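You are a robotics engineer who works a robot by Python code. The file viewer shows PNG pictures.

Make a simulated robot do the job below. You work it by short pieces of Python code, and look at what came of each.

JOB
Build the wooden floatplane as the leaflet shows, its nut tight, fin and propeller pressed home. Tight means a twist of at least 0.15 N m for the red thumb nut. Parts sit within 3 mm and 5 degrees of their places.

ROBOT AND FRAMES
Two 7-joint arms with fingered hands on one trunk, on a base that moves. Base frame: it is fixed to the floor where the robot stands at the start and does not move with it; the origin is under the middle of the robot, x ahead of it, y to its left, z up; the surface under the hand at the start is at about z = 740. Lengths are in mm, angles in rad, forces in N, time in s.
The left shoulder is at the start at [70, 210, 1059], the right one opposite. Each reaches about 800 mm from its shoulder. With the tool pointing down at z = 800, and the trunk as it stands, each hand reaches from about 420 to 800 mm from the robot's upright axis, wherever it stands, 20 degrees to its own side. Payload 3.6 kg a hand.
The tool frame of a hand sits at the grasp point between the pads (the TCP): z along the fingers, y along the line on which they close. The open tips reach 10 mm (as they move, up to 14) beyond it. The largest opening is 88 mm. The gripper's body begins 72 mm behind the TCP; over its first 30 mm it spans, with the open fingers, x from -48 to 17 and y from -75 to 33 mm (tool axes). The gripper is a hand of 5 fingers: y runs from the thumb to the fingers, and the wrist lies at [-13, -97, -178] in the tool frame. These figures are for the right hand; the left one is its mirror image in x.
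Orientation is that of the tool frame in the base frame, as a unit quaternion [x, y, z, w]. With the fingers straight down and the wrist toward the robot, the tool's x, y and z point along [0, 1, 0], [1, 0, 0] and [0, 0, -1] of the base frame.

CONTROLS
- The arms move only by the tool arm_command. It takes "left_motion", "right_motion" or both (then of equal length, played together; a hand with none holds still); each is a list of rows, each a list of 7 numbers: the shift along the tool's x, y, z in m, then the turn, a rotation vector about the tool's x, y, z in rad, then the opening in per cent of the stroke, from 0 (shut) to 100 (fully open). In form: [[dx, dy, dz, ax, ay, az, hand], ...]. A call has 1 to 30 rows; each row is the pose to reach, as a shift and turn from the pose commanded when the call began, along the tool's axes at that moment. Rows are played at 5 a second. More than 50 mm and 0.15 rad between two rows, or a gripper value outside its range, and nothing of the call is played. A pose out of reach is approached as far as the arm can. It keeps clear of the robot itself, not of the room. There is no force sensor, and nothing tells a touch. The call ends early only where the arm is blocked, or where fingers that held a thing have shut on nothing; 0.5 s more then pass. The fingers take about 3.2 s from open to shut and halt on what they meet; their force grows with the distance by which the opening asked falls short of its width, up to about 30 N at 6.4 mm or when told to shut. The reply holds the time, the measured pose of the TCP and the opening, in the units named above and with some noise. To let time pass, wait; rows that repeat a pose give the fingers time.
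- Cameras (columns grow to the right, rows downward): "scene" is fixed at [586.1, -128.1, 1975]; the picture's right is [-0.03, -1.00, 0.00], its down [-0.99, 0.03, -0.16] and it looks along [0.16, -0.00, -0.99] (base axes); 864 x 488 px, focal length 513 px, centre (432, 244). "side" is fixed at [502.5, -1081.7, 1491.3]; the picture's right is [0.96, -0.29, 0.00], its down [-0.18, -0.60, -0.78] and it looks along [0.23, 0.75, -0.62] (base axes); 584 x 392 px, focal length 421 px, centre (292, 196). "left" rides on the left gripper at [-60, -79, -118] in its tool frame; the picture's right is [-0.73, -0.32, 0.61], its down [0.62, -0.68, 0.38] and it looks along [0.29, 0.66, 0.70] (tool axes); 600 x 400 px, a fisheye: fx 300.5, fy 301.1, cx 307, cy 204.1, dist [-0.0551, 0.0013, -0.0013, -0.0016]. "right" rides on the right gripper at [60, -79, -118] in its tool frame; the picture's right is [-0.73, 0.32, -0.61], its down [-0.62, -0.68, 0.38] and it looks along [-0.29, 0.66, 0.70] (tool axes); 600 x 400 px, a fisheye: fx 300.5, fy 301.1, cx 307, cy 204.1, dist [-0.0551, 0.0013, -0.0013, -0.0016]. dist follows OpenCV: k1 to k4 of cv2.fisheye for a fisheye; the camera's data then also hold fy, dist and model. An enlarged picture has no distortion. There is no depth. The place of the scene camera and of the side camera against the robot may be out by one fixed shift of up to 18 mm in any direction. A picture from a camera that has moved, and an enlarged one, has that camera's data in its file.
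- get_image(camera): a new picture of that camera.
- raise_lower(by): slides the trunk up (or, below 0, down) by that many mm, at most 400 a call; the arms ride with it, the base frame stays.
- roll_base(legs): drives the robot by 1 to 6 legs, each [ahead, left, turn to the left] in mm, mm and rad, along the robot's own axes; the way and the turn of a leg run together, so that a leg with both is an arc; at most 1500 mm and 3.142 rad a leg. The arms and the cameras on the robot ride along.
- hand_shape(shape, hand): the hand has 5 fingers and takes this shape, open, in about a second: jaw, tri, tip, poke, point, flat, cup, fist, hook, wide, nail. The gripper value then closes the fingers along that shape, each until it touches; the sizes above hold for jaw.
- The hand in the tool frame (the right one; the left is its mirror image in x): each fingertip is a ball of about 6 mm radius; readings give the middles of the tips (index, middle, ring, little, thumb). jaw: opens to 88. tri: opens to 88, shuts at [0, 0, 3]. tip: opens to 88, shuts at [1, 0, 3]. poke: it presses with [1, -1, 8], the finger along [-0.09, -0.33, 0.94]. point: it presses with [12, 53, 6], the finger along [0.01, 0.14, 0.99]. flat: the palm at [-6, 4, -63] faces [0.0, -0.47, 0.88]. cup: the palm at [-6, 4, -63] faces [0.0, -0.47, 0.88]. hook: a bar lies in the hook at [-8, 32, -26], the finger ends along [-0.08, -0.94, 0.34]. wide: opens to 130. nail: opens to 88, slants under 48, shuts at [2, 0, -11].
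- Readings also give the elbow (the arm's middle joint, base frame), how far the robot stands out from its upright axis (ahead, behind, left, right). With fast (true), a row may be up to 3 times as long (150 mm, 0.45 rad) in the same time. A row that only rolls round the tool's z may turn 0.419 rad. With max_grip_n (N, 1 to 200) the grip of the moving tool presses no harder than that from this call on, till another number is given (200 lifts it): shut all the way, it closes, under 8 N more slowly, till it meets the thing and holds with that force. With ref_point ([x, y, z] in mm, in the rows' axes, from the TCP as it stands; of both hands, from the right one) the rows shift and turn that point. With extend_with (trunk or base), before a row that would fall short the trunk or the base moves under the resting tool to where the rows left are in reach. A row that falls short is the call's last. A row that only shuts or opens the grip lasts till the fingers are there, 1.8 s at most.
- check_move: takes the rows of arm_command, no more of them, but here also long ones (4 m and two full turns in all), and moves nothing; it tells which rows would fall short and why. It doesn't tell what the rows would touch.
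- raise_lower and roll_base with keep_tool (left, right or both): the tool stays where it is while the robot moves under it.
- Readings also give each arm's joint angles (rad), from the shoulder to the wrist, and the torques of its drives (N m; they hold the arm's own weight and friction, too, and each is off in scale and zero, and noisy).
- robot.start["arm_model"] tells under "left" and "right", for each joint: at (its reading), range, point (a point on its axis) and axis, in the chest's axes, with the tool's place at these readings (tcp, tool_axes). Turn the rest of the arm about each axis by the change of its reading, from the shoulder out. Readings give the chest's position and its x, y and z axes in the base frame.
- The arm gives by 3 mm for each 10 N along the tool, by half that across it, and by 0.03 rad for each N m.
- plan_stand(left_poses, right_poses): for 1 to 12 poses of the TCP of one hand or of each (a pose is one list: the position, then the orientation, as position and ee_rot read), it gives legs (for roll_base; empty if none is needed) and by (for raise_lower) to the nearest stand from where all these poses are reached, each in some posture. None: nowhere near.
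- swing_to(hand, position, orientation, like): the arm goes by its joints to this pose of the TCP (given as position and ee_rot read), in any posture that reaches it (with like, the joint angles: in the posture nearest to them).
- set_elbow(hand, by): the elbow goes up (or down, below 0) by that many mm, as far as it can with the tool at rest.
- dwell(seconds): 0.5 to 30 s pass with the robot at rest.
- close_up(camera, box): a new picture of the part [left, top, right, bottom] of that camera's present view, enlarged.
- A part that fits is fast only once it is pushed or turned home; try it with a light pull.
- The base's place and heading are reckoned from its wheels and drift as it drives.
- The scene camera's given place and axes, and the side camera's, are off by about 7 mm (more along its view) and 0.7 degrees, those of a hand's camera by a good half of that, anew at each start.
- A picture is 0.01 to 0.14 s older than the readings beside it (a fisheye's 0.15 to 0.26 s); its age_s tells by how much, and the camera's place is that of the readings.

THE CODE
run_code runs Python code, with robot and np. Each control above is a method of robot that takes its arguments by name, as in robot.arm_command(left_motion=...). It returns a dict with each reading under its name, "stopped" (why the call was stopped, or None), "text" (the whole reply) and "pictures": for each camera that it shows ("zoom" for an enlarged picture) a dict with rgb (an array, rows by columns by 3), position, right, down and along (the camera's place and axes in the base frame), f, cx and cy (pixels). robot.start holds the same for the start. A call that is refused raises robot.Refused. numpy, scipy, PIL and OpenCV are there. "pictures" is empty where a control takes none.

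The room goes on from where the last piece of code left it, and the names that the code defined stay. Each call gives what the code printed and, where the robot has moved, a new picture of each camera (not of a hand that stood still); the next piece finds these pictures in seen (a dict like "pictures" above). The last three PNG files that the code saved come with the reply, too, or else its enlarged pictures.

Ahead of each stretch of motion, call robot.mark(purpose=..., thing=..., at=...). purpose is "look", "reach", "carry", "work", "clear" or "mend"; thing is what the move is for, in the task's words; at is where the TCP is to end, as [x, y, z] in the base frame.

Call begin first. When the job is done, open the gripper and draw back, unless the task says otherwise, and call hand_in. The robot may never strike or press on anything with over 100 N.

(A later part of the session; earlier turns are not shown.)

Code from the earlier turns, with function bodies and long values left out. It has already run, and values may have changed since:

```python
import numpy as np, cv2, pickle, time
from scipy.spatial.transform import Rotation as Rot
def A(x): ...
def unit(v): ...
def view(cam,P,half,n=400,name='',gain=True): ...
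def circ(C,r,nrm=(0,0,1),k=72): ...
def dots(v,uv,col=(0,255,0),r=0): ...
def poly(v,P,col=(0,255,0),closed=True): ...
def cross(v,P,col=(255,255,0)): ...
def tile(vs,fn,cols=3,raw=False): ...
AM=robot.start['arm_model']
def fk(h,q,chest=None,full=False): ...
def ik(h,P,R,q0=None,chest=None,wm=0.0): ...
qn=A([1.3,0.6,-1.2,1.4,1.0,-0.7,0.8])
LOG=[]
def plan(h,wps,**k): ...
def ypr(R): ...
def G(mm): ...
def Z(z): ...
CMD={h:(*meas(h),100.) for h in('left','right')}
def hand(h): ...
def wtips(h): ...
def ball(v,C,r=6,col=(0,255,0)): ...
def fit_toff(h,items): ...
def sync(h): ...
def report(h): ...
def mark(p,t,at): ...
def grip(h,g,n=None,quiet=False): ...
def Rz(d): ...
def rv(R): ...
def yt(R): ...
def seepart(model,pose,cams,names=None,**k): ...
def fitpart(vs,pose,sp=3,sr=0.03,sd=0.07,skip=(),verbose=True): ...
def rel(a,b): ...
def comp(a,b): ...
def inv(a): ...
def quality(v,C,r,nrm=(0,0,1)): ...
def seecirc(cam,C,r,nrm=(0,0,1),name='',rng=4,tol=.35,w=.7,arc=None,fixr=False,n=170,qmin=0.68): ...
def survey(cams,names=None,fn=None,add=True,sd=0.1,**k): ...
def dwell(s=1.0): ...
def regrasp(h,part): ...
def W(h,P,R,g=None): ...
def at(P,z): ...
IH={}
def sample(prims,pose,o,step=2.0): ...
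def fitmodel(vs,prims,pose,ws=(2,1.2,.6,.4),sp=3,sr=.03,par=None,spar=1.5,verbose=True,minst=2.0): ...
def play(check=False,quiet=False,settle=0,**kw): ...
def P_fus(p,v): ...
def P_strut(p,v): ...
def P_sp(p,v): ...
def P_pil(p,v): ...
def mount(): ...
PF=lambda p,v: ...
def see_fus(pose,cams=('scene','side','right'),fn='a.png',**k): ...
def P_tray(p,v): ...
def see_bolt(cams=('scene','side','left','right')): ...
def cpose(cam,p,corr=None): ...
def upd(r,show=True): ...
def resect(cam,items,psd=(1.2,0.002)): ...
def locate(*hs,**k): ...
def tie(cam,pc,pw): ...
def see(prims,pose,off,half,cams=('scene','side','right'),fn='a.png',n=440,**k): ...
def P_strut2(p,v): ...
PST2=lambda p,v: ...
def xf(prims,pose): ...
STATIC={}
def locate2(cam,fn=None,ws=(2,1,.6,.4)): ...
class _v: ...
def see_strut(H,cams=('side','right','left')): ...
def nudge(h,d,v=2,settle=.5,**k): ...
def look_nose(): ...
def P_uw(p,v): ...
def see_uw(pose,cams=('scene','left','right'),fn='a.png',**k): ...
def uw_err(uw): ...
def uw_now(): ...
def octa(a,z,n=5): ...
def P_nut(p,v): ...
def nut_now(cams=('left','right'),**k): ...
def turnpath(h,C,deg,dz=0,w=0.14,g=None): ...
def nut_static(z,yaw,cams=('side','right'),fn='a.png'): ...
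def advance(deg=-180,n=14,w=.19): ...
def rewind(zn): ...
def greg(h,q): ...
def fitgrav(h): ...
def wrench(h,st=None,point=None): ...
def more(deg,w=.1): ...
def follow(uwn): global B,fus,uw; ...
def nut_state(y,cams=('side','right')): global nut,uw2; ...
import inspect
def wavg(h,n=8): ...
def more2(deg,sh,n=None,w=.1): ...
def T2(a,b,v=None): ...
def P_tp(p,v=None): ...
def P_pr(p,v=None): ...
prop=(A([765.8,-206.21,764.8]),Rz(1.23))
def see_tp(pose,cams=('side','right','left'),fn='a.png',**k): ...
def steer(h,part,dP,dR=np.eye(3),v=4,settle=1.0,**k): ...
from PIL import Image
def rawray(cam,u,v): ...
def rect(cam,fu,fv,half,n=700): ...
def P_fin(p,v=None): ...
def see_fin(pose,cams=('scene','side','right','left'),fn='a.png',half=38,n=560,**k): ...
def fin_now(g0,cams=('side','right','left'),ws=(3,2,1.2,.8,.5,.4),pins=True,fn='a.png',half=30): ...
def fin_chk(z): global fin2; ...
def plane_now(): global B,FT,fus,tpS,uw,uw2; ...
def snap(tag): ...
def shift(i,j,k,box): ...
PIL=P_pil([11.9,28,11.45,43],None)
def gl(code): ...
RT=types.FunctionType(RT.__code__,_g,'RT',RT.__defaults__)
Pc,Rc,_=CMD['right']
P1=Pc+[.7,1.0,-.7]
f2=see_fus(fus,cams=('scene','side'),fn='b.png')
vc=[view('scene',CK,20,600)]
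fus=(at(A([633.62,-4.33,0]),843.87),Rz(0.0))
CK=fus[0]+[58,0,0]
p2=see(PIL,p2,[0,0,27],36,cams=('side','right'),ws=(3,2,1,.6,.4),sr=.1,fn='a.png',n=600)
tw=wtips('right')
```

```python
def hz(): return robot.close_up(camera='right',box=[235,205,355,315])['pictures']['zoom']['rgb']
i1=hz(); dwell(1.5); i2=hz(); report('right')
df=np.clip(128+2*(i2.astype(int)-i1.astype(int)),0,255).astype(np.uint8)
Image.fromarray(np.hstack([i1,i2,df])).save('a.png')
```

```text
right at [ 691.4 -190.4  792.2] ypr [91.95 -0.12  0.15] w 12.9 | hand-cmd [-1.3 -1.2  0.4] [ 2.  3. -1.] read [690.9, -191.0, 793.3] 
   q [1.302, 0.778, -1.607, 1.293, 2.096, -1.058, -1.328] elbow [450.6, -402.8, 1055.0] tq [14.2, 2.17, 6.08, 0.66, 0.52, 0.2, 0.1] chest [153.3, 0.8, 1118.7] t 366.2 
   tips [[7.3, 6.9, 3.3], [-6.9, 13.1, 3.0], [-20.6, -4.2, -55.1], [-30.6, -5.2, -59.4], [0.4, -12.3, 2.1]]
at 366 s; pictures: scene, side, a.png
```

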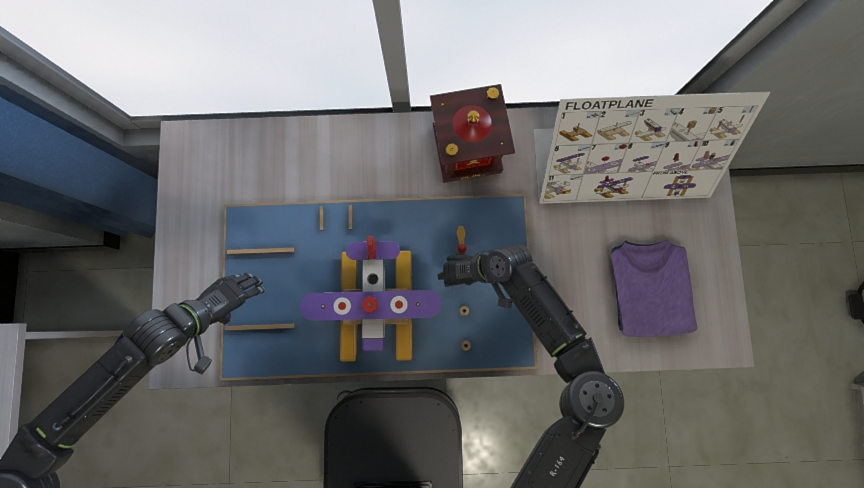

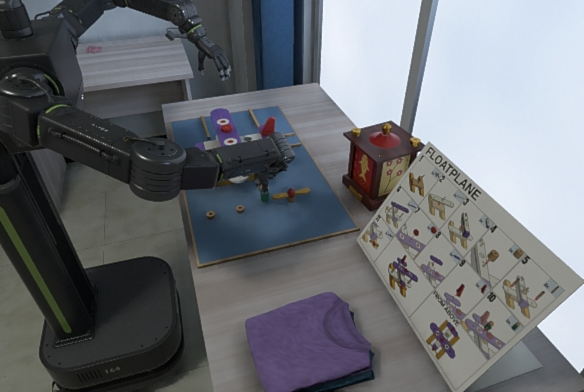

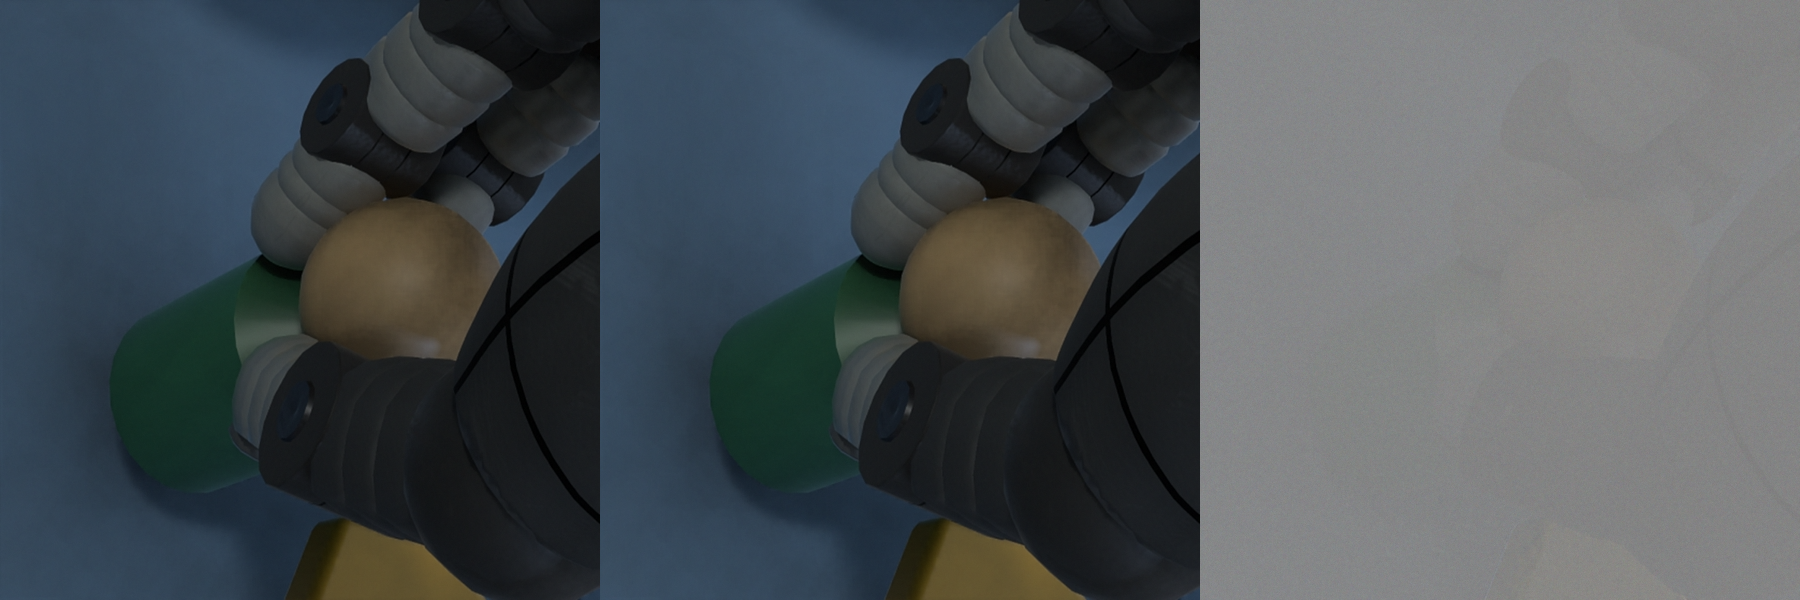

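```python
locate2('right')
p2=see(PIL,p2,[0,0,27],36,cams=('side','right'),ws=(2,1,.6,.4),sr=.1,fn='a.png',n=600)
regrasp('right',p2); print(IH['right'])
I3=np.eye(3)
mark('carry','pilot',W('right',CK-Z(24),I3)[0])
wp=[W('right',A([698,-182,845]),I3),W('right',A([698,-125,868]),I3),W('right',at(CK,868)+[1,-12,0],I3),W('right',at(CK,852),I3)]
pl=plan('right',wp,v=24)
for P,R,g in pl: print(P.round(0),ypr(R).round(1),g)
play(right=pl,settle=.8)
locate2('right'); locate2('left')
def pil_now(g0,ws=(4,3,2,1,.6,.4),cams=('side','right','left')):
    p=see(PIL,g0,[0,0,20],36,cams=cams,ws=ws,sr=.1,fn='a.png',n=560)
    return p
p2=pil_now(comp(hand('right')[:2],IH['right'])); print(CK)
```

```text
tie right [-0.3   0.32 -0.65] [-0.04 -0.    0.02]
model at [ 694.71 -191.99  754.3 ] yaw/lean [0.01 0.61 3.68] moved [ 0.33  0.34 -1.37] [-1.79 -0.03  0.02] +- [0.07 0.12 0.19] [0.27 0.31 5.72] side:47/92 0.10 right:52/92 0.11 
(array([-3.719, -1.994, 37.166]), array([[-0.999, -0.034, -0.01 ],
       [-0.034,  0.997,  0.065],
       [ 0.008,  0.066, -0.998]]))
[ 691. -189.  804.] [92.  -0.6  0. ] 0.0
[ 692. -187.  827.] [92.  -1.5 -0.1] 0.0
[ 693. -185.  850.] [92.  -2.5 -0.3] 0.0
[ 694. -178.  872.] [92.  -3.6 -0.6] 0.0
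[ 694. -162.  889.] [92.  -3.7 -0.6] 0.0
[ 694. -141.  898.] [92.  -3.7 -0.6] 0.0
[ 693. -118.  903.] [92.  -3.7 -0.6] 0.0
[692. -95. 905.] [92.  -3.7 -0.6] 0.0
[691. -72. 905.] [92.  -3.7 -0.6] 0.0
[690. -49. 905.] [92.  -3.7 -0.6] 0.0
[689. -26. 903.] [92.  -3.7 -0.6] 0.0
[688. -10. 896.] [92.  -3.7 -0.6] 0.0
[688.  -5. 889.] [92.  -3.7 -0.6] 0.0
right at [687.5  -3.6 889. ] ypr [91.9  -3.91 -0.5 ] w 13.1 | hand-cmd [-0.   1.3 -0.2] [ 3.  2. -1.] read [687.9, -3.1, 891.8] 
   q [1.499, 0.487, -1.628, 1.419, 2.039, -0.939, -0.867] elbow [501.7, -328.0, 1094.9] tq [15.69, 1.18, 6.85, 0.29, 0.42, 0.43, 0.1] chest [153.6, 1.4, 1118.0] t 370.1 
   tips [[7.3, 6.9, 3.3], [-7.2, 11.7, 1.8], [-20.6, -4.2, -55.1], [-30.6, -5.2, -59.4], [0.4, -12.3, 2.1]]
tie right [-0.56  0.75  0.58] [ 0.02  0.08 -0.07]
tie left [ 1.26 -0.87 -0.27] [-0.07  0.09 -0.02]
model at [690.83  -3.03 854.49] yaw/lean [-0.15 -0.71 -2.76] moved [-0.06 -0.81  2.15] [ 2.57 -0.88 -0.01] +- [0.06 0.08 0.07] [0.2  0.19 5.73] side:59/92 0.13 right:41/92 0.15 left:24/92 0.15 
[691.62  -4.33 843.87]
at 370 s; pictures: scene, right, side, a.png
```

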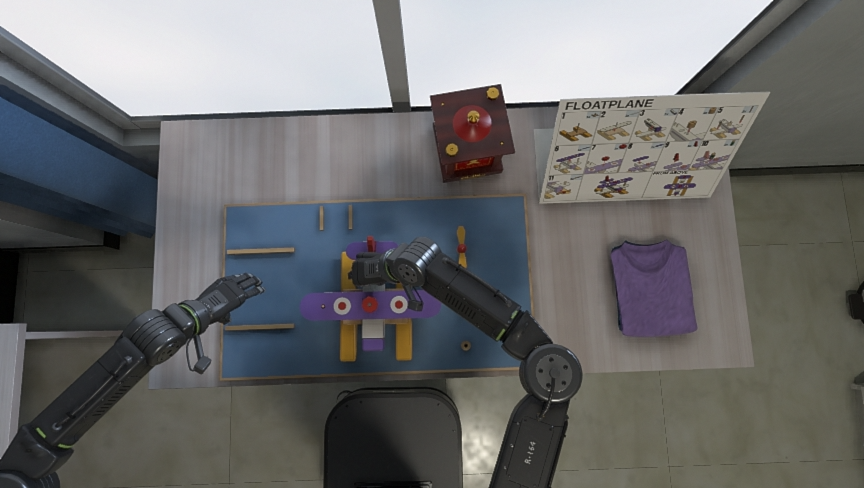

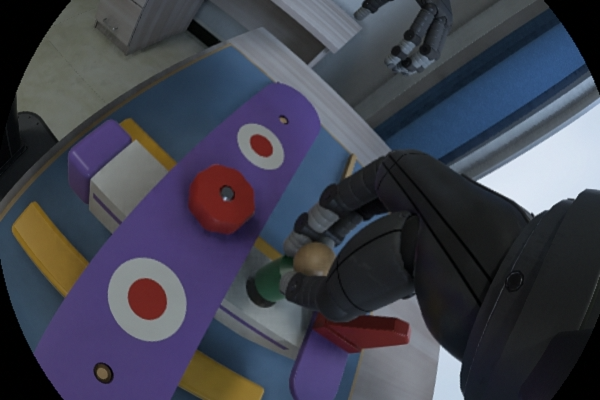

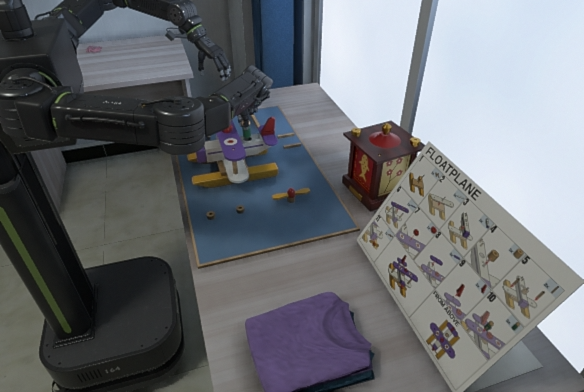

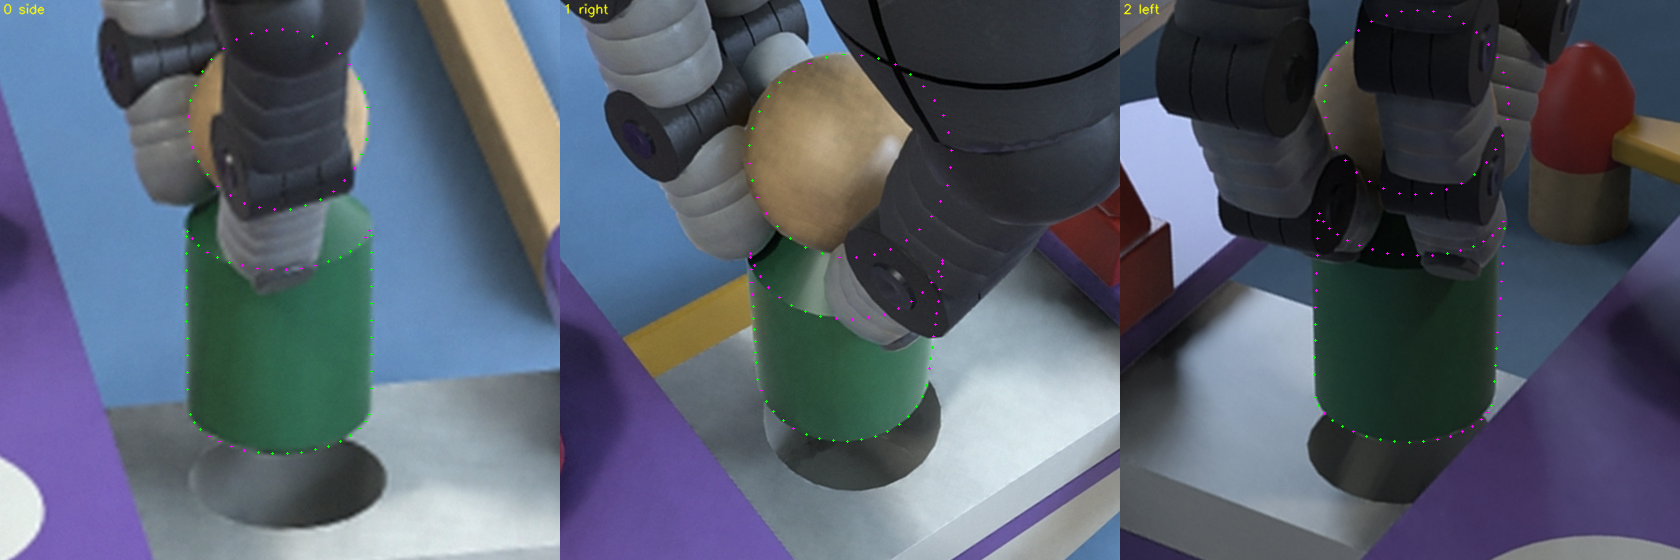

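```python
PIL2=[('cyl',[0,0,2],[0,0,26],11.95,22),('circ',[0,0,0],11.9,None,1),('circ',[0,0,28],11.9,None,1),('ball',[0,0,43],11.45)]
def pil_fit(g0,cams=('side','right','left'),leans=(-2,0,2)):
    vs_=[view(c,g0[0]+[0,0,20],36,560) for c in cams]; res=[]
    for dl in leans:
        for v in vs_: v.ov=v.img.copy() if isinstance(v.img,np.ndarray) and isinstance(v.ov,np.ndarray) and False else v.ov
        Rg=Rot.from_euler('x',-dl,degrees=True).as_matrix()
        g1=(g0[0]+Z(15)-Rg@Z(15),Rg@g0[1])
        res.append(fitmodel(vs_,lambda p,v:PIL2,g1,ws=(2,1.4,1,.7,.5),sr=.1))
    tile(vs_,'a.png',3); return res
res=pil_fit(p2)
```

```text
model at [690.89  -2.96 854.31] yaw/lean [-0.18 -0.73 -1.91] moved [ 0.05 -0.45 -0.19] [-2.84 -0.01 -0.04] +- [0.05 0.08 0.08] [0.22 0.36 5.72] side:75/116 0.15 right:52/116 0.16 left:41/116 0.16 
model at [690.87  -2.84 854.04] yaw/lean [-0.15 -0.6  -1.61] moved [ 0.04  0.19 -0.45] [-1.15  0.12 -0.01] +- [0.05 0.08 0.09] [0.24 0.25 5.73] side:75/116 0.15 right:56/116 0.15 left:40/116 0.15 
model at [690.89  -2.96 854.31] yaw/lean [-0.13 -0.74 -1.93] moved [ 0.05  0.6  -0.19] [ 1.17 -0.03  0.01] +- [0.05 0.08 0.09] [0.24 0.19 5.73] side:76/116 0.16 right:51/116 0.15 left:39/116 0.17
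at 370 s; pictures: a.png
```

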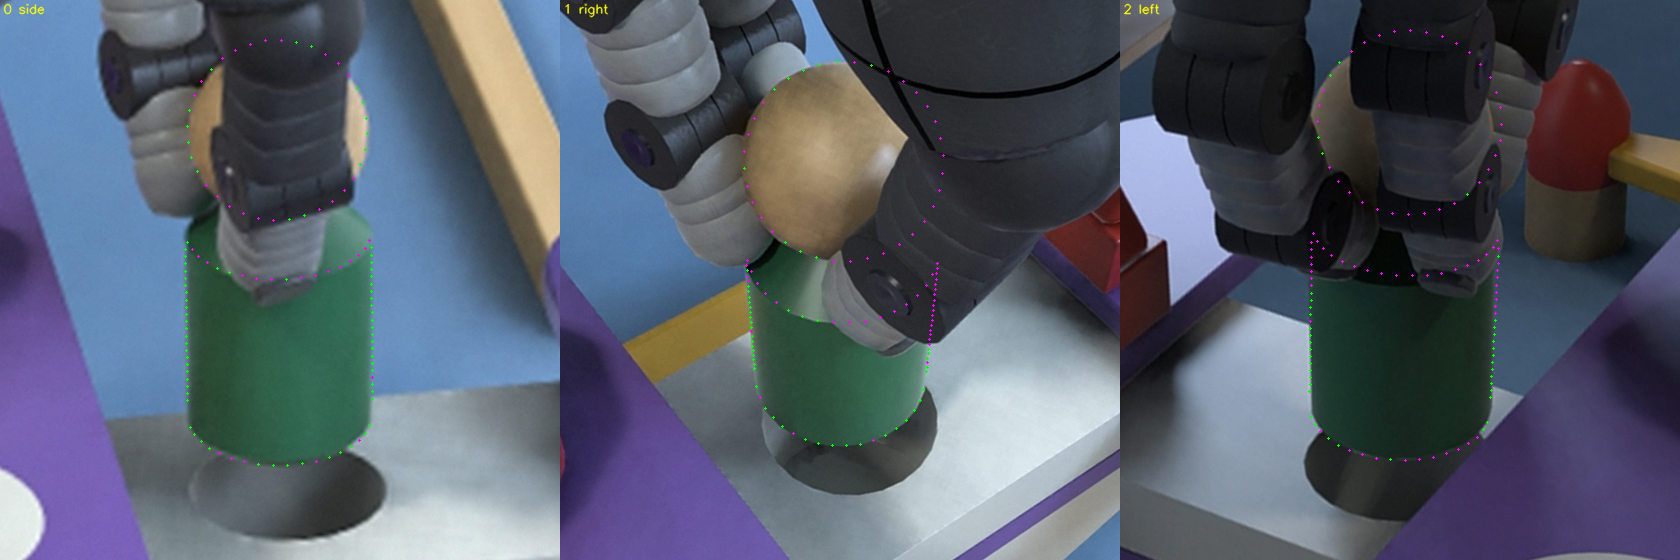

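```python
def upright(R,k=1.0):
    ax=np.cross(R[:,2],[0,0,1]); return Rot.from_rotvec(ax*k).as_matrix()
p2=res[1]
steer('right',p2,[.65,-1.0,845.6-p2[0][2]],upright(p2[1],.85),v=3,settle=.8)
locate2('right'); locate2('left')
res=pil_fit((at(CK,845.4),I3),leans=(-1,1)); print(CK, wrench('right')[0])
```

```text
right at [687.1  -4.7 879.7] ypr [91.92 -2.31 -0.18] w 13.1 | hand-cmd [-1.4  0.3 -1.1] [-1. -3. -0.] read [689.3, -4.6, 882.7] 
   q [1.494, 0.469, -1.641, 1.398, 2.023, -0.948, -0.862] elbow [507.5, -324.1, 1096.6] tq [15.64, 0.95, 6.75, 0.39, 0.43, 0.42, 0.1] chest [153.6, 1.4, 1118.0] t 372.2 
   tips [[7.3, 6.9, 3.3], [-7.2, 11.7, 1.8], [-20.6, -4.2, -55.1], [-30.6, -5.2, -59.4], [0.4, -12.3, 2.1]]
tie right [0.98 1.1  1.02] [ 0.04  0.04 -0.05]
tie left [ 1.27 -0.88 -0.25] [-0.07  0.09 -0.02]
model at [691.61  -5.29 843.24] yaw/lean [-0.02  0.87  3.5 ] moved [-0.01 -1.22 -2.16] [-4.51  0.87  0.02] +- [0.06 0.07 0.06] [0.18 0.18 5.73] side:64/116 0.16 right:51/116 0.11 left:53/116 0.14 
model at [691.6   -5.29 843.23] yaw/lean [-0.03  0.88  3.53] moved [-0.02 -0.7  -2.17] [-2.53  0.88 -0.02] +- [0.06 0.07 0.06] [0.18 0.26 5.72] side:64/116 0.16 right:51/116 0.12 left:52/116 0.14 
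[691.62  -4.33 843.87] [-0.123 -0.061  0.158  0.025 -0.009  0.001]
at 372 s; pictures: scene, right, side, a.png
```

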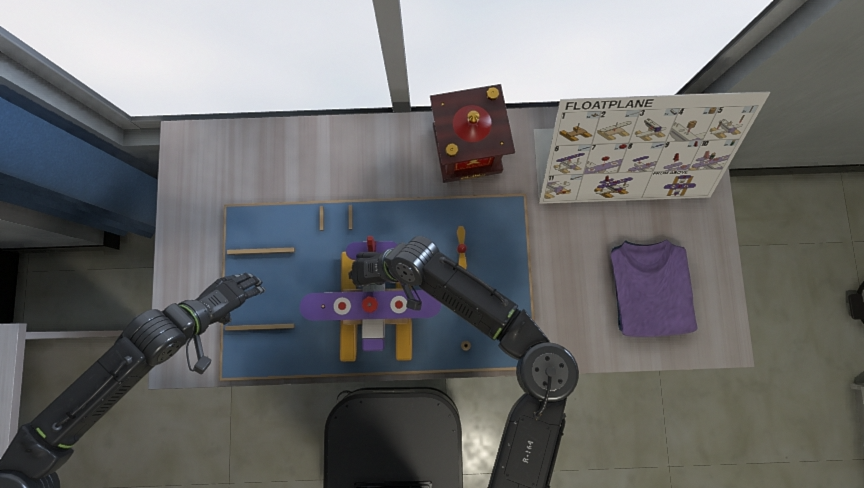

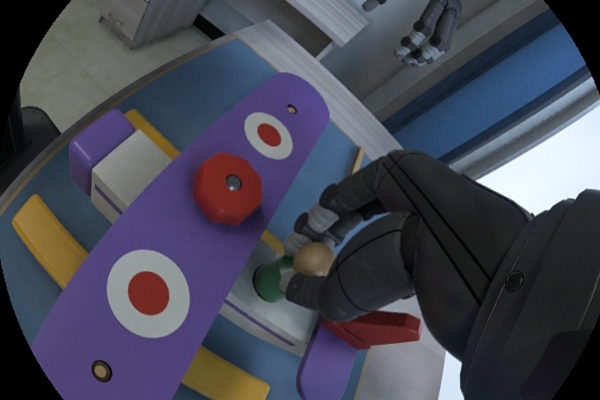

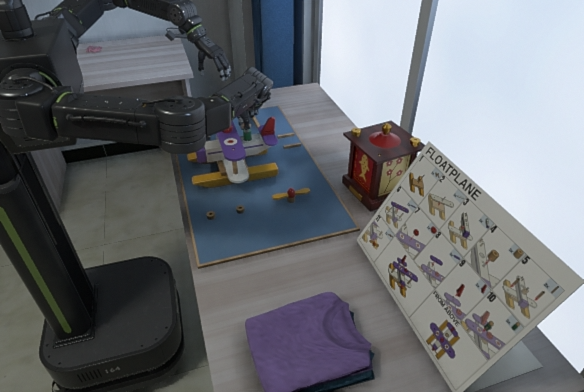

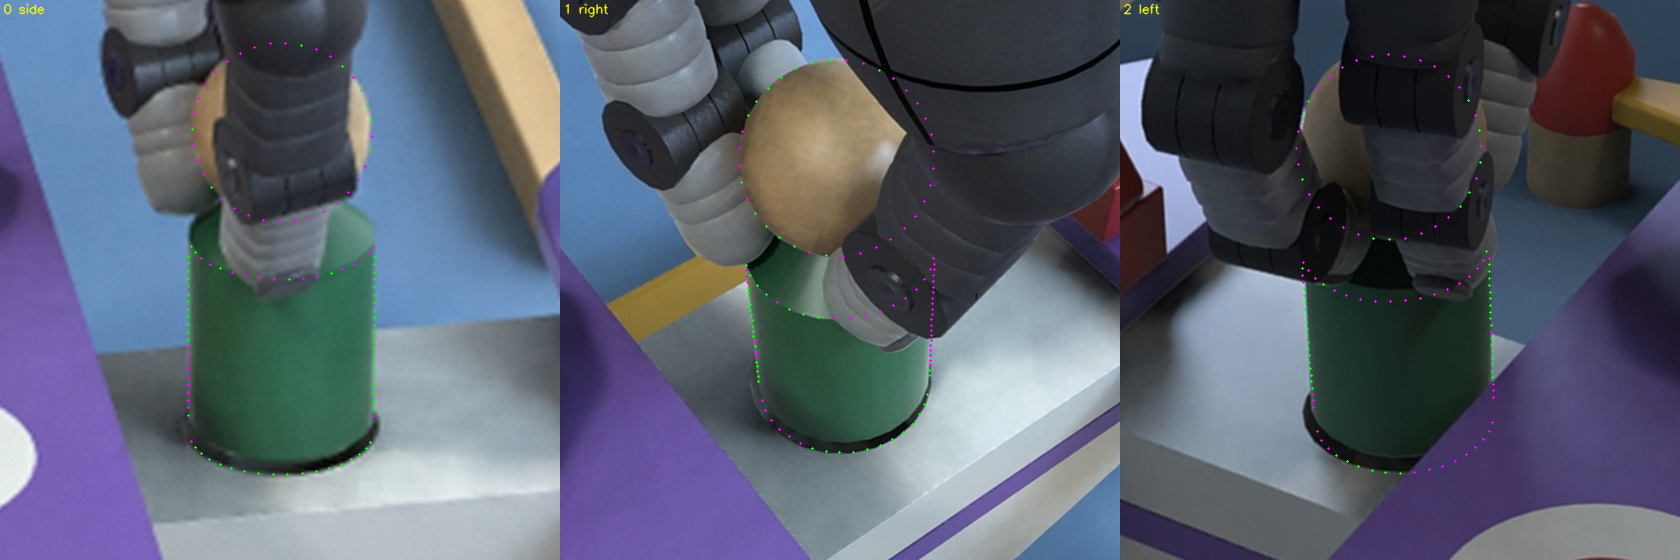

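```python
nudge('right',[0,0,-6],v=2,settle=0,quiet=True); w1=wrench('right')[0]; print(w1)
if w1[2]>-2:
    nudge('right',[0,0,-18.3],v=4,settle=0,quiet=True); print(wrench('right')[0])
locate2('right'); report('right')
tile([view(c,CK+Z(12),40,560) for c in('side','right','left')],'a.png',3)
```

```text
[-0.526 -0.041 -0.595  0.078 -0.129 -0.128]
[ 0.965  0.485 -0.549 -0.008  0.1    0.087]
tie right [-1.67 -0.27  0.99] [-0.01  0.05  0.02]
right at [688.3  -3.7 857.8] ypr [91.91 -2.36 -0.13] w 13.1 | hand-cmd [-0.2  1.3  1.3] [-1. -2. -0.] read [689.1, -3.1, 859.8] 
   q [1.447, 0.461, -1.642, 1.375, 2.002, -0.925, -0.89] elbow [505.8, -320.0, 1079.8] tq [15.24, 0.55, 6.65, 0.21, 0.36, 0.46, 0.07] chest [153.6, 1.4, 1118.0] t 374.7 
   tips [[7.3, 6.9, 3.3], [-7.2, 11.7, 1.8], [-20.6, -4.2, -55.1], [-30.6, -5.2, -59.4], [0.4, -12.3, 2.1]]
at 375 s; pictures: scene, right, side, a.png
```

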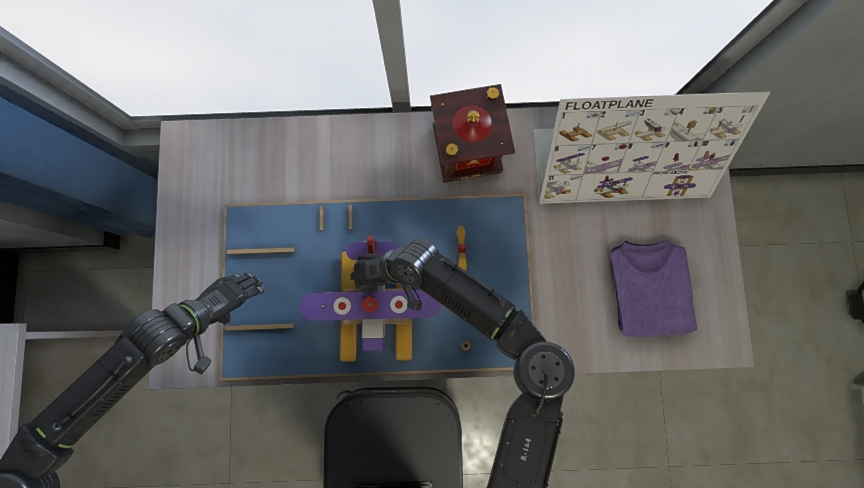

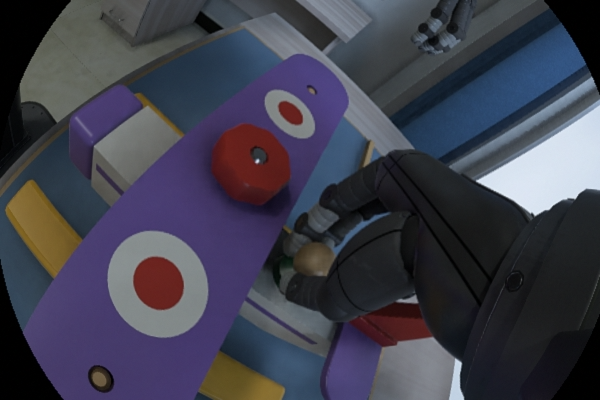

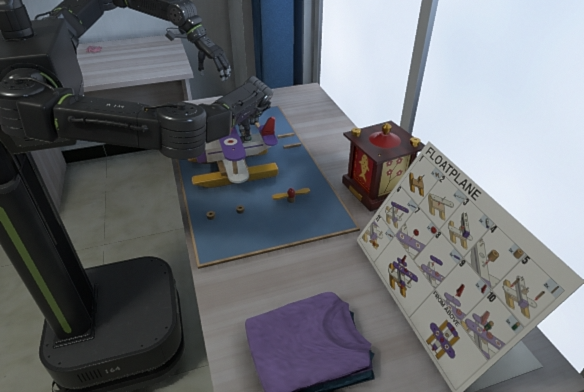

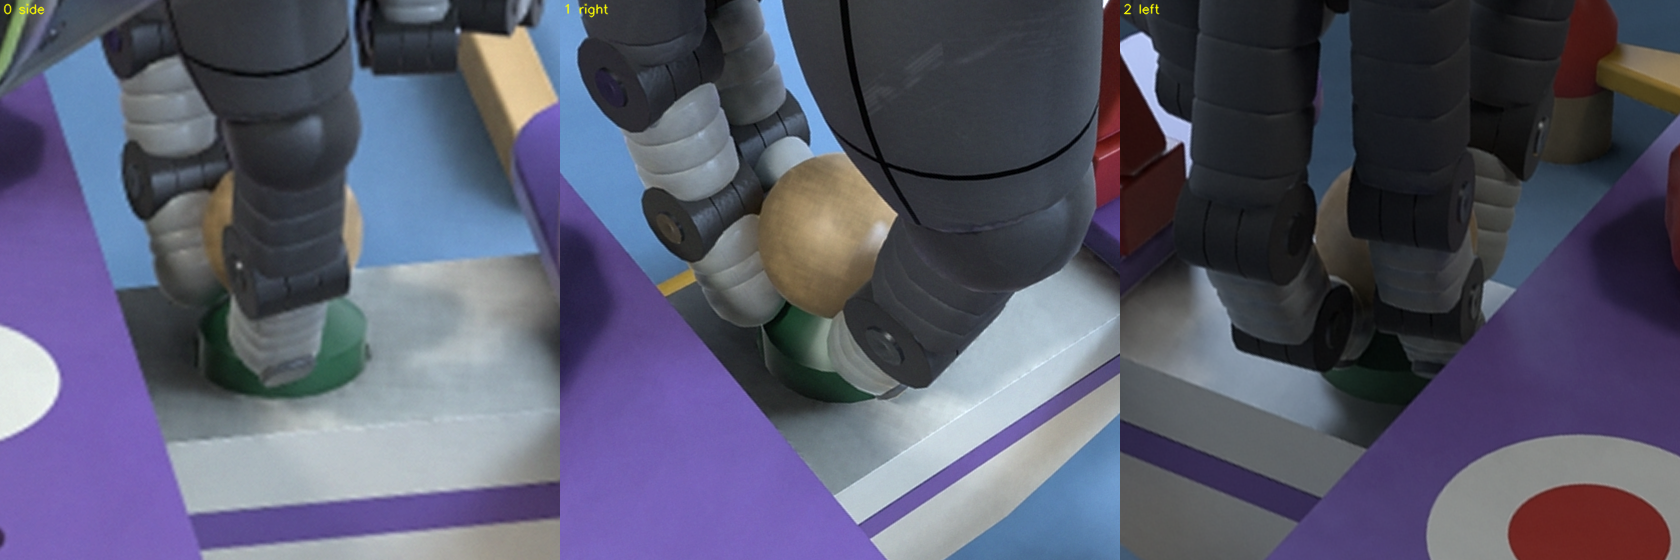

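```python
Pc,Rc,_=CMD['right']
play(right=[(Pc-Z(1.0),Rc,0)],quiet=True); print(wrench('right')[0])
mark('clear','pilot',at(Pc,900))
grip('right',G(42),200,quiet=True)
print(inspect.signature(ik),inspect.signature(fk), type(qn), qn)
print([ (np.round(j['range'],2)) for j in AM['right']['joints']] if 'joints' in AM['right'] else AM['right'])
st=LOG[-1]['st']; print(st['stands out'],st['trunk travel left (down, up)'],st['robot x, y, heading'],st['chest position'])
v=view('side',prop[0]+Z(14),22,700)
for z,r_ in((0,11),(18,11),(20,11),(24,9.5),(28,7),(32,3)): poly(v,circ(prop[0]+Z(z),r_),col=(0,255,0))
locate2('left'); v2=view('left',prop[0]+Z(14),22,700)
for z in range(0,38,2): cross(v2,prop[0]+Z(z)+14*unit(np.cross(prop[0]-A(v2.ray(0,0)[0]),[0,0,1])))
tile([v,v2],'a.png',2)
```

```text
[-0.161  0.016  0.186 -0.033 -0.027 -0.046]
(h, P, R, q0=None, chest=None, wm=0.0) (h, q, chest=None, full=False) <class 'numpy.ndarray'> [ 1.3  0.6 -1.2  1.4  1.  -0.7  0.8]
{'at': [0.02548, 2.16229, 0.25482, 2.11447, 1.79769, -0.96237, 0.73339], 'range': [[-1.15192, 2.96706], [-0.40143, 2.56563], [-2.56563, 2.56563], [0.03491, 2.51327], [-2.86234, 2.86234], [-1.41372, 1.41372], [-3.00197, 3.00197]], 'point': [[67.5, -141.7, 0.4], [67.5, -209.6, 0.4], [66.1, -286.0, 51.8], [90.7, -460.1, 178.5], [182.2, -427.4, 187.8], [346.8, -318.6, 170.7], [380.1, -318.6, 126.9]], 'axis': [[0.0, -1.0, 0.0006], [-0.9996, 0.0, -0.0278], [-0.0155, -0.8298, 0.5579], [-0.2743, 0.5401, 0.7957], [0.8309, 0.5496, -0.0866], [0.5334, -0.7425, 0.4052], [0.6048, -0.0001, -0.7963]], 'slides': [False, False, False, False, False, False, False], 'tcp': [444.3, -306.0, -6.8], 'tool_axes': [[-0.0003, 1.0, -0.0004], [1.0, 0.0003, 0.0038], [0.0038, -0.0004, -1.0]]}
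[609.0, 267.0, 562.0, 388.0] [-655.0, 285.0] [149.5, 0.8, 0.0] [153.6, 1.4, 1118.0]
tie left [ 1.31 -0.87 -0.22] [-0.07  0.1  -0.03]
at 377 s; pictures: scene, right, side, a.png
```

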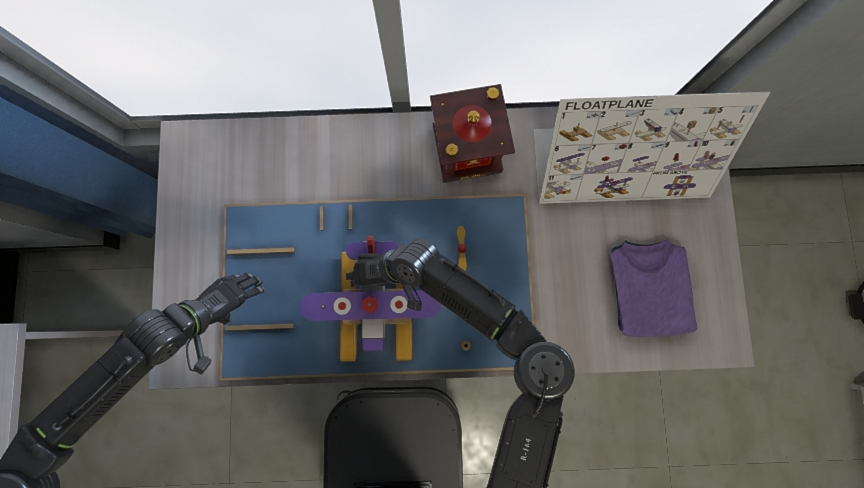

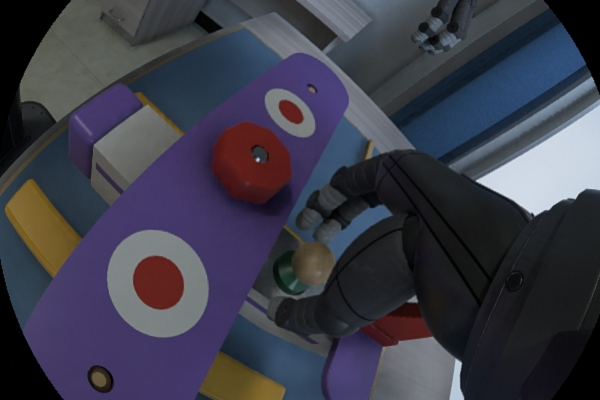

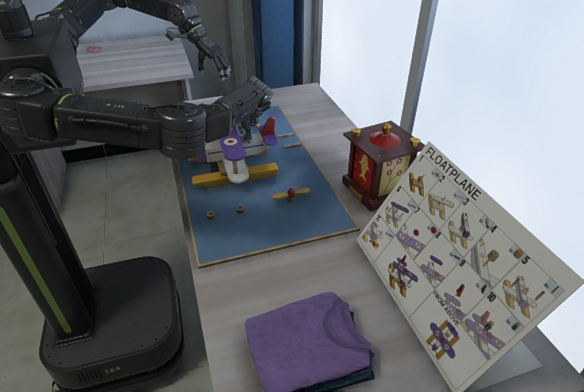

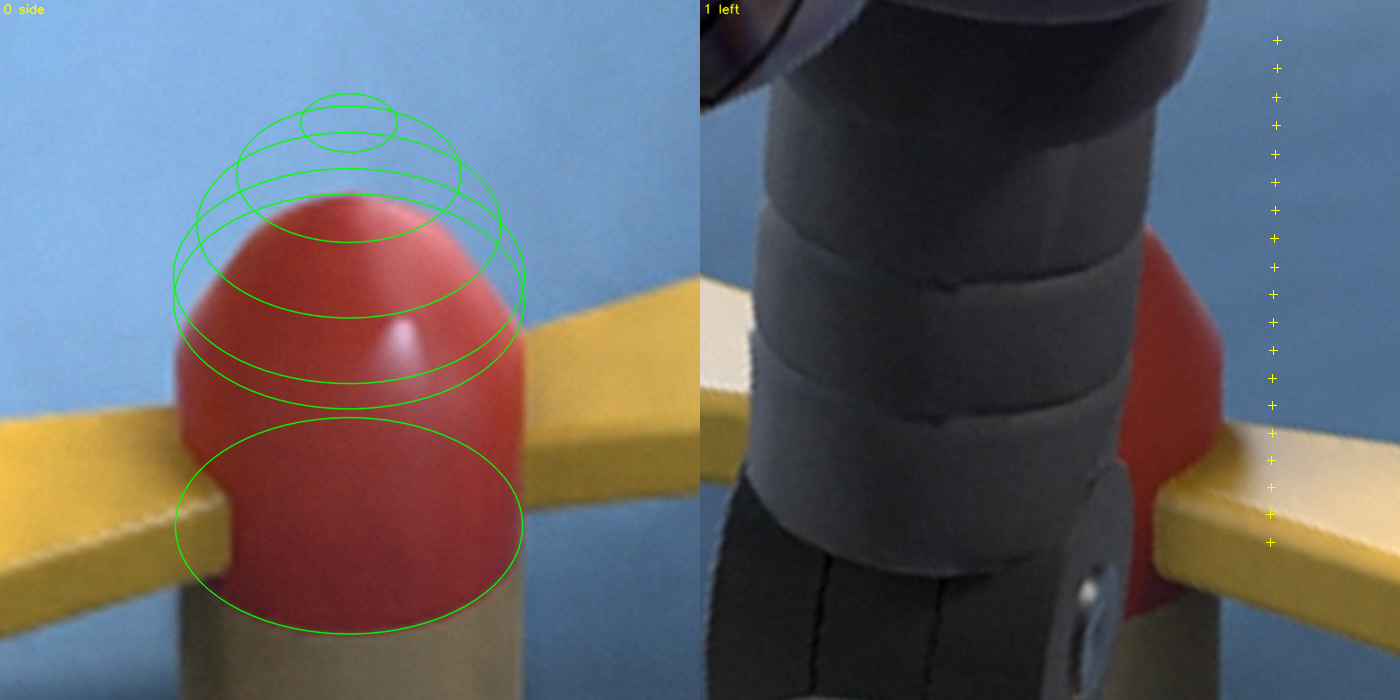

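```python
NHc=fus[0]+[-98.6,0,-22]; print(NHc)
RUP=np.c_[[0,-1,0],[0,0,-1],[1,0,0]].astype(float); RDN=np.c_[[0,1,0],[0,0,1],[1,0,0]].astype(float)
qc=A(LOG[-1]['st']['right_joint angles'])
print(ik('right',A([765.8,-206.2,775]),RT(91.2),qc))
print(fk('right',qc,full=True))
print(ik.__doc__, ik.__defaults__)
import dis; print([i.argval for i in dis.get_instructions(fk) if i.opname in('LOAD_CONST','LOAD_FAST','LOAD_GLOBAL')][:40])
```

```text
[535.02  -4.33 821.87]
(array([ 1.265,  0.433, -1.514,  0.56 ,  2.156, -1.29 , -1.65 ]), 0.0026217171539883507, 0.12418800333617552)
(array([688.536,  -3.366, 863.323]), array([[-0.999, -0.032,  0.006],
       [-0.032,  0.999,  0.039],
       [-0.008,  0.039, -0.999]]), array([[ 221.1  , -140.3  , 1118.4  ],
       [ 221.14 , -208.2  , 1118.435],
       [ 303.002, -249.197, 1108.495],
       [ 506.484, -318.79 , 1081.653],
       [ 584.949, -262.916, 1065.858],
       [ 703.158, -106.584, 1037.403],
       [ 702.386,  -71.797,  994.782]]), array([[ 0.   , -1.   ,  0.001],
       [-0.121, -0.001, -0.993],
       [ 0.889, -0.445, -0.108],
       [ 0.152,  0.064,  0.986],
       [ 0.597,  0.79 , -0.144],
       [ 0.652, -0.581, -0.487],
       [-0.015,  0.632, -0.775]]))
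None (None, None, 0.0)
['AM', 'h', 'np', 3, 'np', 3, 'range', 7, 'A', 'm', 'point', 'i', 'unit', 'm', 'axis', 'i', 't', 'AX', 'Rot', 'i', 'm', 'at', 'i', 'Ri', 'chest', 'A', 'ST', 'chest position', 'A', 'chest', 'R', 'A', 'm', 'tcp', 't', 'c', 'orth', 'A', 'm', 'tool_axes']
at 377 s; pictures: none, as the robot has not moved
```

```python
rng=np.random.default_rng(0); RG=A(AM['right']['range'])
def best(h,P,R,chest,n=25):
    RG=A(AM[h]['range']); sols=[]
    for i in range(n):
        q,e1,e2=ik(h,A(P,) ,R,rng.uniform(RG[:,0]*.8+RG[:,1]*.2,RG[:,0]*.2+RG[:,1]*.8),chest=A(chest))
        if e1<1 and e2<3:
            m=np.minimum(q-RG[:,0],RG[:,1]-q).min(); el=fk(h,q,chest=A(chest),full=True)[2][3]
            sols.append((round(m,2),q.round(2),el.round(0)))
    sols.sort(key=lambda s:-s[0]); return sols
for nm,R_ in(('up',RUP),('down',RDN)):
    for ch in([153,1,1118],[50,1,1118],[0,1,1118],[0,100,1118],[153,1,1200],[0,1,1000]):
        s=best('right',NHc-[11,0,0],R_,ch)
        print(nm,ch,len(s)); 
        for x in s[:3]: print('     ',*x)
```

```text
up [153, 1, 1118] 11
      0.17 [-0.35 -0.05 -0.84  2.21 -0.87 -1.24 -2.5 ] [ 135. -171.  825.]
      0.05 [-0.63 -0.35 -0.67  2.21  2.22  0.91  0.34] [ 73. -87. 877.]
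      0.01 [-0.18  0.08 -0.96  2.21 -0.81 -1.4  -2.35] [ 181. -209.  813.]
up [50, 1, 1118] 15
      0.15 [-0.15 -0.25 -0.59  2.    2.44  1.14  0.44] [  99. -117.  825.]
      0.07 [ 1.79 -0.16 -2.49  2.    0.59 -1.34 -0.51] [ 415. -141. 1160.]
      0.01 [ 1.71 -0.08 -2.42  2.   -2.6   1.4   2.53] [ 422. -166. 1141.]
up [0, 1, 1118] 14
      0.18 [ 0.1  -0.13 -0.63  1.85  2.58  1.23  0.59] [ 122. -153.  820.]
      0.07 [ 1.61  0.08 -2.29  1.85  0.46 -1.34 -0.86] [ 376. -211. 1111.]
      0.02 [ 0.33  0.11 -0.9   1.85  2.75  1.4   0.91] [ 185. -221.  834.]
up [0, 100, 1118] 19
      0.1 [ 0.25  0.38 -0.76  2.04 -0.22 -1.32 -2.27] [ 162. -205.  841.]
      0.1 [ 1.56  0.45 -2.29  2.04  0.23 -1.31 -0.98] [ 353. -223. 1098.]
      0.04 [ 0.52  0.56 -1.08  2.04 -0.12 -1.37 -1.96] [ 215. -252.  888.]
up [153, 1, 1200] 13
      0.32 [-0.32  0.05 -0.84  1.98  2.25  1.09  0.91] [ 144. -203.  902.]
      0.22 [-0.53 -0.18 -0.63  1.98 -0.95 -0.82 -2.47] [  92. -136.  930.]
      0.19 [-0.18  0.16 -0.98  1.98 -0.83 -1.23 -2.1 ] [ 183. -234.  895.]
up [0, 1, 1000] 12
      0.01 [ 1.82  0.2  -2.09  2.04 -2.46  1.4   2.1 ] [ 367. -245. 1064.]
      0.01 [ 1.82  0.2  -2.09  2.04 -2.46  1.4   2.1 ] [ 367. -245. 1064.]
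      0.01 [ 1.82  0.2  -2.09  2.04 -2.46  1.4   2.1 ] [ 367. -245. 1064.]
down [153, 1, 1118] 21
      0.34 [-0.41 -0.06 -0.57  1.62  0.26  1.06 -0.66] [ 122. -175.  828.]
      0.34 [-0.38 -0.02 -0.61  1.62  0.32  1.08 -0.71] [ 128. -185.  825.]
      0.33 [-0.37 -0.01 -0.63  1.62  0.36  1.09 -0.73] [ 132. -190.  824.]
down [50, 1, 1118] 21
      0.38 [-0.07 -0.03 -0.62  1.41  0.52  1.03 -0.74] [ 122. -184.  811.]
      0.37 [-0.07 -0.03 -0.62  1.41  0.51  1.03 -0.73] [ 121. -182.  811.]
      0.36 [-0.07 -0.04 -0.61  1.41  0.5   1.03 -0.73] [ 119. -180.  811.]
down [0, 1, 1118] 17
      0.36 [ 0.1  -0.03 -0.65  1.25  0.63  1.05 -0.74] [ 123. -183.  816.]
      0.35 [ 0.09 -0.05 -0.62  1.25  0.58  1.04 -0.71] [ 119. -177.  816.]
      0.34 [ 0.12 -0.   -0.7   1.25  0.68  1.07 -0.77] [ 128. -189.  817.]
down [0, 100, 1118] 19
      0.48 [-0.02  0.1  -0.44  1.42  0.51  0.93 -0.52] [  90. -129.  812.]
      0.48 [-0.03  0.08 -0.4   1.42  0.46  0.92 -0.49] [  87. -122.  811.]
      0.47 [-0.01  0.11 -0.45  1.42  0.53  0.94 -0.53] [  91. -131.  812.]
down [153, 1, 1200] 18
      0.1 [-0.33 -0.22 -0.35  1.19  0.02  1.32 -0.41] [ 151. -132.  910.]
      0.1 [-0.33 -0.23 -0.33  1.19  0.    1.32 -0.4 ] [ 150. -130.  911.]
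      0.09 [-0.31 -0.16 -0.44  1.19  0.13  1.32 -0.48] [ 156. -147.  905.]
down [0, 1, 1000] 19
      0.52 [ 0.19  0.14 -0.82  1.71 -2.03 -0.89  1.91] [ 147. -230.  703.]
      0.51 [ 0.2   0.14 -0.82  1.71  1.12  0.9  -1.24] [ 148. -231.  704.]
      0.49 [ 0.15  0.09 -0.75  1.71 -2.12 -0.83  1.95] [ 134. -217.  700.]
at 377 s; pictures: none, as the robot has not moved
```

```python
from scipy.optimize import least_squares
def ikm(h,P,R,q0,chest,wm=8):
    RG=A(AM[h]['range']); chest=A(chest,)
    def f(q):
        p,r=fk(h,q,chest=chest)
        m=np.minimum(q-RG[:,0],RG[:,1]-q)
        return np.r_[p-P,300*Rot.from_matrix(r@R.T).as_rotvec(),wm*np.maximum(0,.45-m)**2,.15*(q-q0)]
    s=least_squares(f,np.clip(q0,RG[:,0]+.01,RG[:,1]-.01),bounds=(RG[:,0],RG[:,1]),max_nfev=60)
    q=s.x; return q,np.linalg.norm(s.fun[:6]),np.minimum(q-RG[:,0],RG[:,1]-q).min()
q0=A([1.5,.4,-2.1,1.9,.4,-1.2,-.9])
for cx in(153,75,0):
  for cy in(1,100):
    for cz in(1118,1200,1280):
        q,e,m=ikm('right',NHc-[11,0,0],RUP,q0,[cx,cy,cz])
        print(cx,cy,cz,'err',round(e,1),'marg',round(m,2),q.round(2),fk('right',q,chest=A([cx,cy,cz]),full=True)[2][3].round(0))
```

```text
153 1 1118 err 20.3 marg 0.0 [ 1.89 -0.4  -2.5   2.22  0.74 -1.41 -0.2 ] [ 489.  -73. 1184.]
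153 1 1200 err 40.2 marg 0.0 [ 1.63 -0.39 -2.57  1.99  0.68 -1.41 -0.31] [ 500.  -78. 1192.]
153 1 1280 err 0.0 marg 0.34 [-0.14  0.17 -1.    1.69 -0.91 -1.07 -1.85] [ 194. -236.  974.]
153 100 1118 err 0.0 marg 0.09 [-0.5   0.09 -0.56  2.43 -0.61 -1.12 -2.67] [  97. -121.  836.]
153 100 1200 err 0.0 marg 0.25 [-0.23  0.47 -0.87  2.17 -0.68 -1.16 -2.04] [ 176. -230.  920.]
153 100 1280 err 0.0 marg 0.28 [-0.    0.55 -1.16  1.88 -0.74 -1.13 -1.65] [ 232. -247. 1005.]
75 1 1118 err 0.1 marg 0.03 [ 1.8  -0.22 -2.5   2.06  0.62 -1.39 -0.43] [ 436. -125. 1164.]
75 1 1200 err 2.3 marg 0.0 [ 1.5  -0.18 -2.57  1.83  0.45 -1.41 -0.49] [ 439. -137. 1157.]
75 1 1280 err 0.0 marg 0.15 [ 0.43  0.26 -1.47  1.55 -0.49 -1.27 -1.53] [ 273. -261. 1006.]
75 100 1118 err 11.6 marg 0.0 [ 1.76  0.2  -2.57  2.25  0.3  -1.41 -0.58] [ 446. -156. 1151.]
75 100 1200 err 0.0 marg 0.16 [ 0.22  0.57 -1.11  2.02 -0.43 -1.26 -1.85] [ 216. -253.  938.]
75 100 1280 err 0.1 marg 0.17 [ 0.62  0.56 -1.71  1.73 -0.4  -1.24 -1.31] [ 299. -247. 1053.]
0 1 1118 err 0.0 marg 0.13 [ 1.69 -0.   -2.39  1.85  0.52 -1.28 -0.75] [ 375. -188. 1134.]
0 1 1200 err 0.0 marg 0.12 [ 1.37  0.05 -2.34  1.63  0.3  -1.29 -0.85] [ 365. -202. 1122.]
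0 1 1280 err 0.0 marg 0.22 [ 1.06  0.07 -2.21  1.34  0.08 -1.2  -0.96] [ 329. -207. 1117.]
0 100 1118 err 0.0 marg 0.11 [ 1.6   0.42 -2.33  2.04  0.24 -1.3  -0.93] [ 357. -216. 1107.]
0 100 1200 err 0.0 marg 0.15 [ 1.28  0.44 -2.22  1.82  0.04 -1.26 -1.01] [ 338. -219. 1103.]
0 100 1280 err 0.0 marg 0.28 [ 0.95  0.43 -2.    1.53 -0.17 -1.13 -1.1 ] [ 297. -214. 1103.]
at 377 s; pictures: none, as the robot has not moved
```

```python
def sl(Ra,Rb,t): return Ra@Rot.from_rotvec(t*Rot.from_matrix(Ra.T@Rb).as_rotvec()).as_matrix()
Rp=RT(91.2); Pk=A([765.8,-206.2,775.5])
def trial(dx,dz,wig=6,dy=0):
    sh=A([-dx,-dy,-dz]); T=NHc-[11,0,0]+sh
    rows=[(at(CMD['right'][0],920),Rp,50),(at(Pk,900),Rp,50),(Pk,Rp,50),(Pk+Z(30),Rp,50)]
    Pa=Pk+Z(30); Pb=A([500,-120,950])+sh; Pc_=T-[45,0,0]
    for t in np.linspace(0,1,13)[1:]:
        rows.append(((1-t)**2*Pa+2*t*(1-t)*Pb+t*t*Pc_,sl(Rp,RUP,t),50))
    rows.append((T,RUP,50)); n0=len(rows)
    for ax in('y','z','x'):
        for s in(1,-1): rows.append((T,Rot.from_euler(ax,s*wig,degrees=True).as_matrix()@RUP,50))
    print('--- dx',dx,'dz',dz,'target row',n0); play(right=rows,check=True)
for dx,dz in((0,120),(0,170),(0,220),(0,270),(-75,200),(-150,160),(-150,0)): trial(dx,dz)
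```

```text
--- dx 0 dz 120 target row 17
23 rows: right hand would fall short: row 14, 15, 16, 17, 18, 19, 20, 21, 22, 23 (row 14: joint 3, 6 at its end (1 is at the shoulder); short by 11.0 mm and 0.07 rad; another posture of the arm reaches the last pose; with extend_with the robot looks for a place from which the rows are in reach)
right fingertips at the last pose, as now bent (base frame): [[528.0, -14.0, 679.0], [528.0, 1.0, 677.0], [478.0, 18.0, 708.0], [472.0, 28.0, 708.0], [527.0, -1.0, 731.0]]
--- dx 0 dz 170 target row 17
23 rows: right hand would fall short: row 14, 15, 16, 17, 18, 19, 20, 21, 22, 23 (row 14: joint 3, 6 at its end (1 is at the shoulder); short by 20.0 mm and 0.122 rad; another posture of the arm reaches the last pose; with extend_with the robot looks for a place from which the rows are in reach)
right fingertips at the last pose, as now bent (base frame): [[528.0, -14.0, 629.0], [528.0, 1.0, 627.0], [478.0, 18.0, 658.0], [472.0, 28.0, 658.0], [527.0, -1.0, 681.0]]
--- dx 0 dz 220 target row 17
23 rows: right hand would fall short: row 14, 15, 16, 17, 18, 19, 20, 21, 22, 23 (row 14: joint 3, 6 at its end (1 is at the shoulder); short by 18.0 mm and 0.105 rad; another posture of the arm reaches the last pose; with extend_with the robot looks for a place from which the rows are in reach)
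right fingertips at the last pose, as now bent (base frame): [[528.0, -14.0, 580.0], [528.0, 1.0, 577.0], [478.0, 18.0, 608.0], [472.0, 28.0, 608.0], [527.0, -1.0, 631.0]]
--- dx 0 dz 270 target row 17
23 rows: right hand would fall short: row 15, 16 (row 15: joint 3, 6 at its end (1 is at the shoulder); short by 29.0 mm and 0.175 rad; another posture of the arm reaches the last pose; with extend_with the robot looks for a place from which the rows are in reach)
right fingertips at the last pose, as now bent (base frame): [[528.0, -14.0, 529.0], [528.0, 1.0, 527.0], [478.0, 18.0, 558.0], [472.0, 28.0, 558.0], [527.0, -1.0, 581.0]]
--- dx -75 dz 200 target row 17
23 rows: right hand would fall short: row 16 (row 16: joint 3, 6 at its end (1 is at the shoulder); short by 21.0 mm and 0.14 rad; another posture of the arm reaches the last pose; with extend_with the robot looks for a place from which the rows are in reach)
right fingertips at the last pose, as now bent (base frame): [[603.0, -14.0, 600.0], [603.0, 1.0, 597.0], [553.0, 18.0, 628.0], [547.0, 28.0, 628.0], [602.0, -1.0, 651.0]]
--- dx -150 dz 160 target row 17
23 rows: every row is in reach
right fingertips at the last pose, as now bent (base frame): [[678.0, -14.0, 640.0], [678.0, 1.0, 637.0], [628.0, 18.0, 668.0], [622.0, 28.0, 668.0], [677.0, -1.0, 692.0]]
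--- dx -150 dz 0 target row 17
23 rows: every row is in reach
right fingertips at the last pose, as now bent (base frame): [[678.0, -14.0, 800.0], [677.0, 1.0, 797.0], [627.0, 18.0, 828.0], [621.0, 28.0, 828.0], [676.0, -1.0, 852.0]]
at 377 s; pictures: scene, side
```

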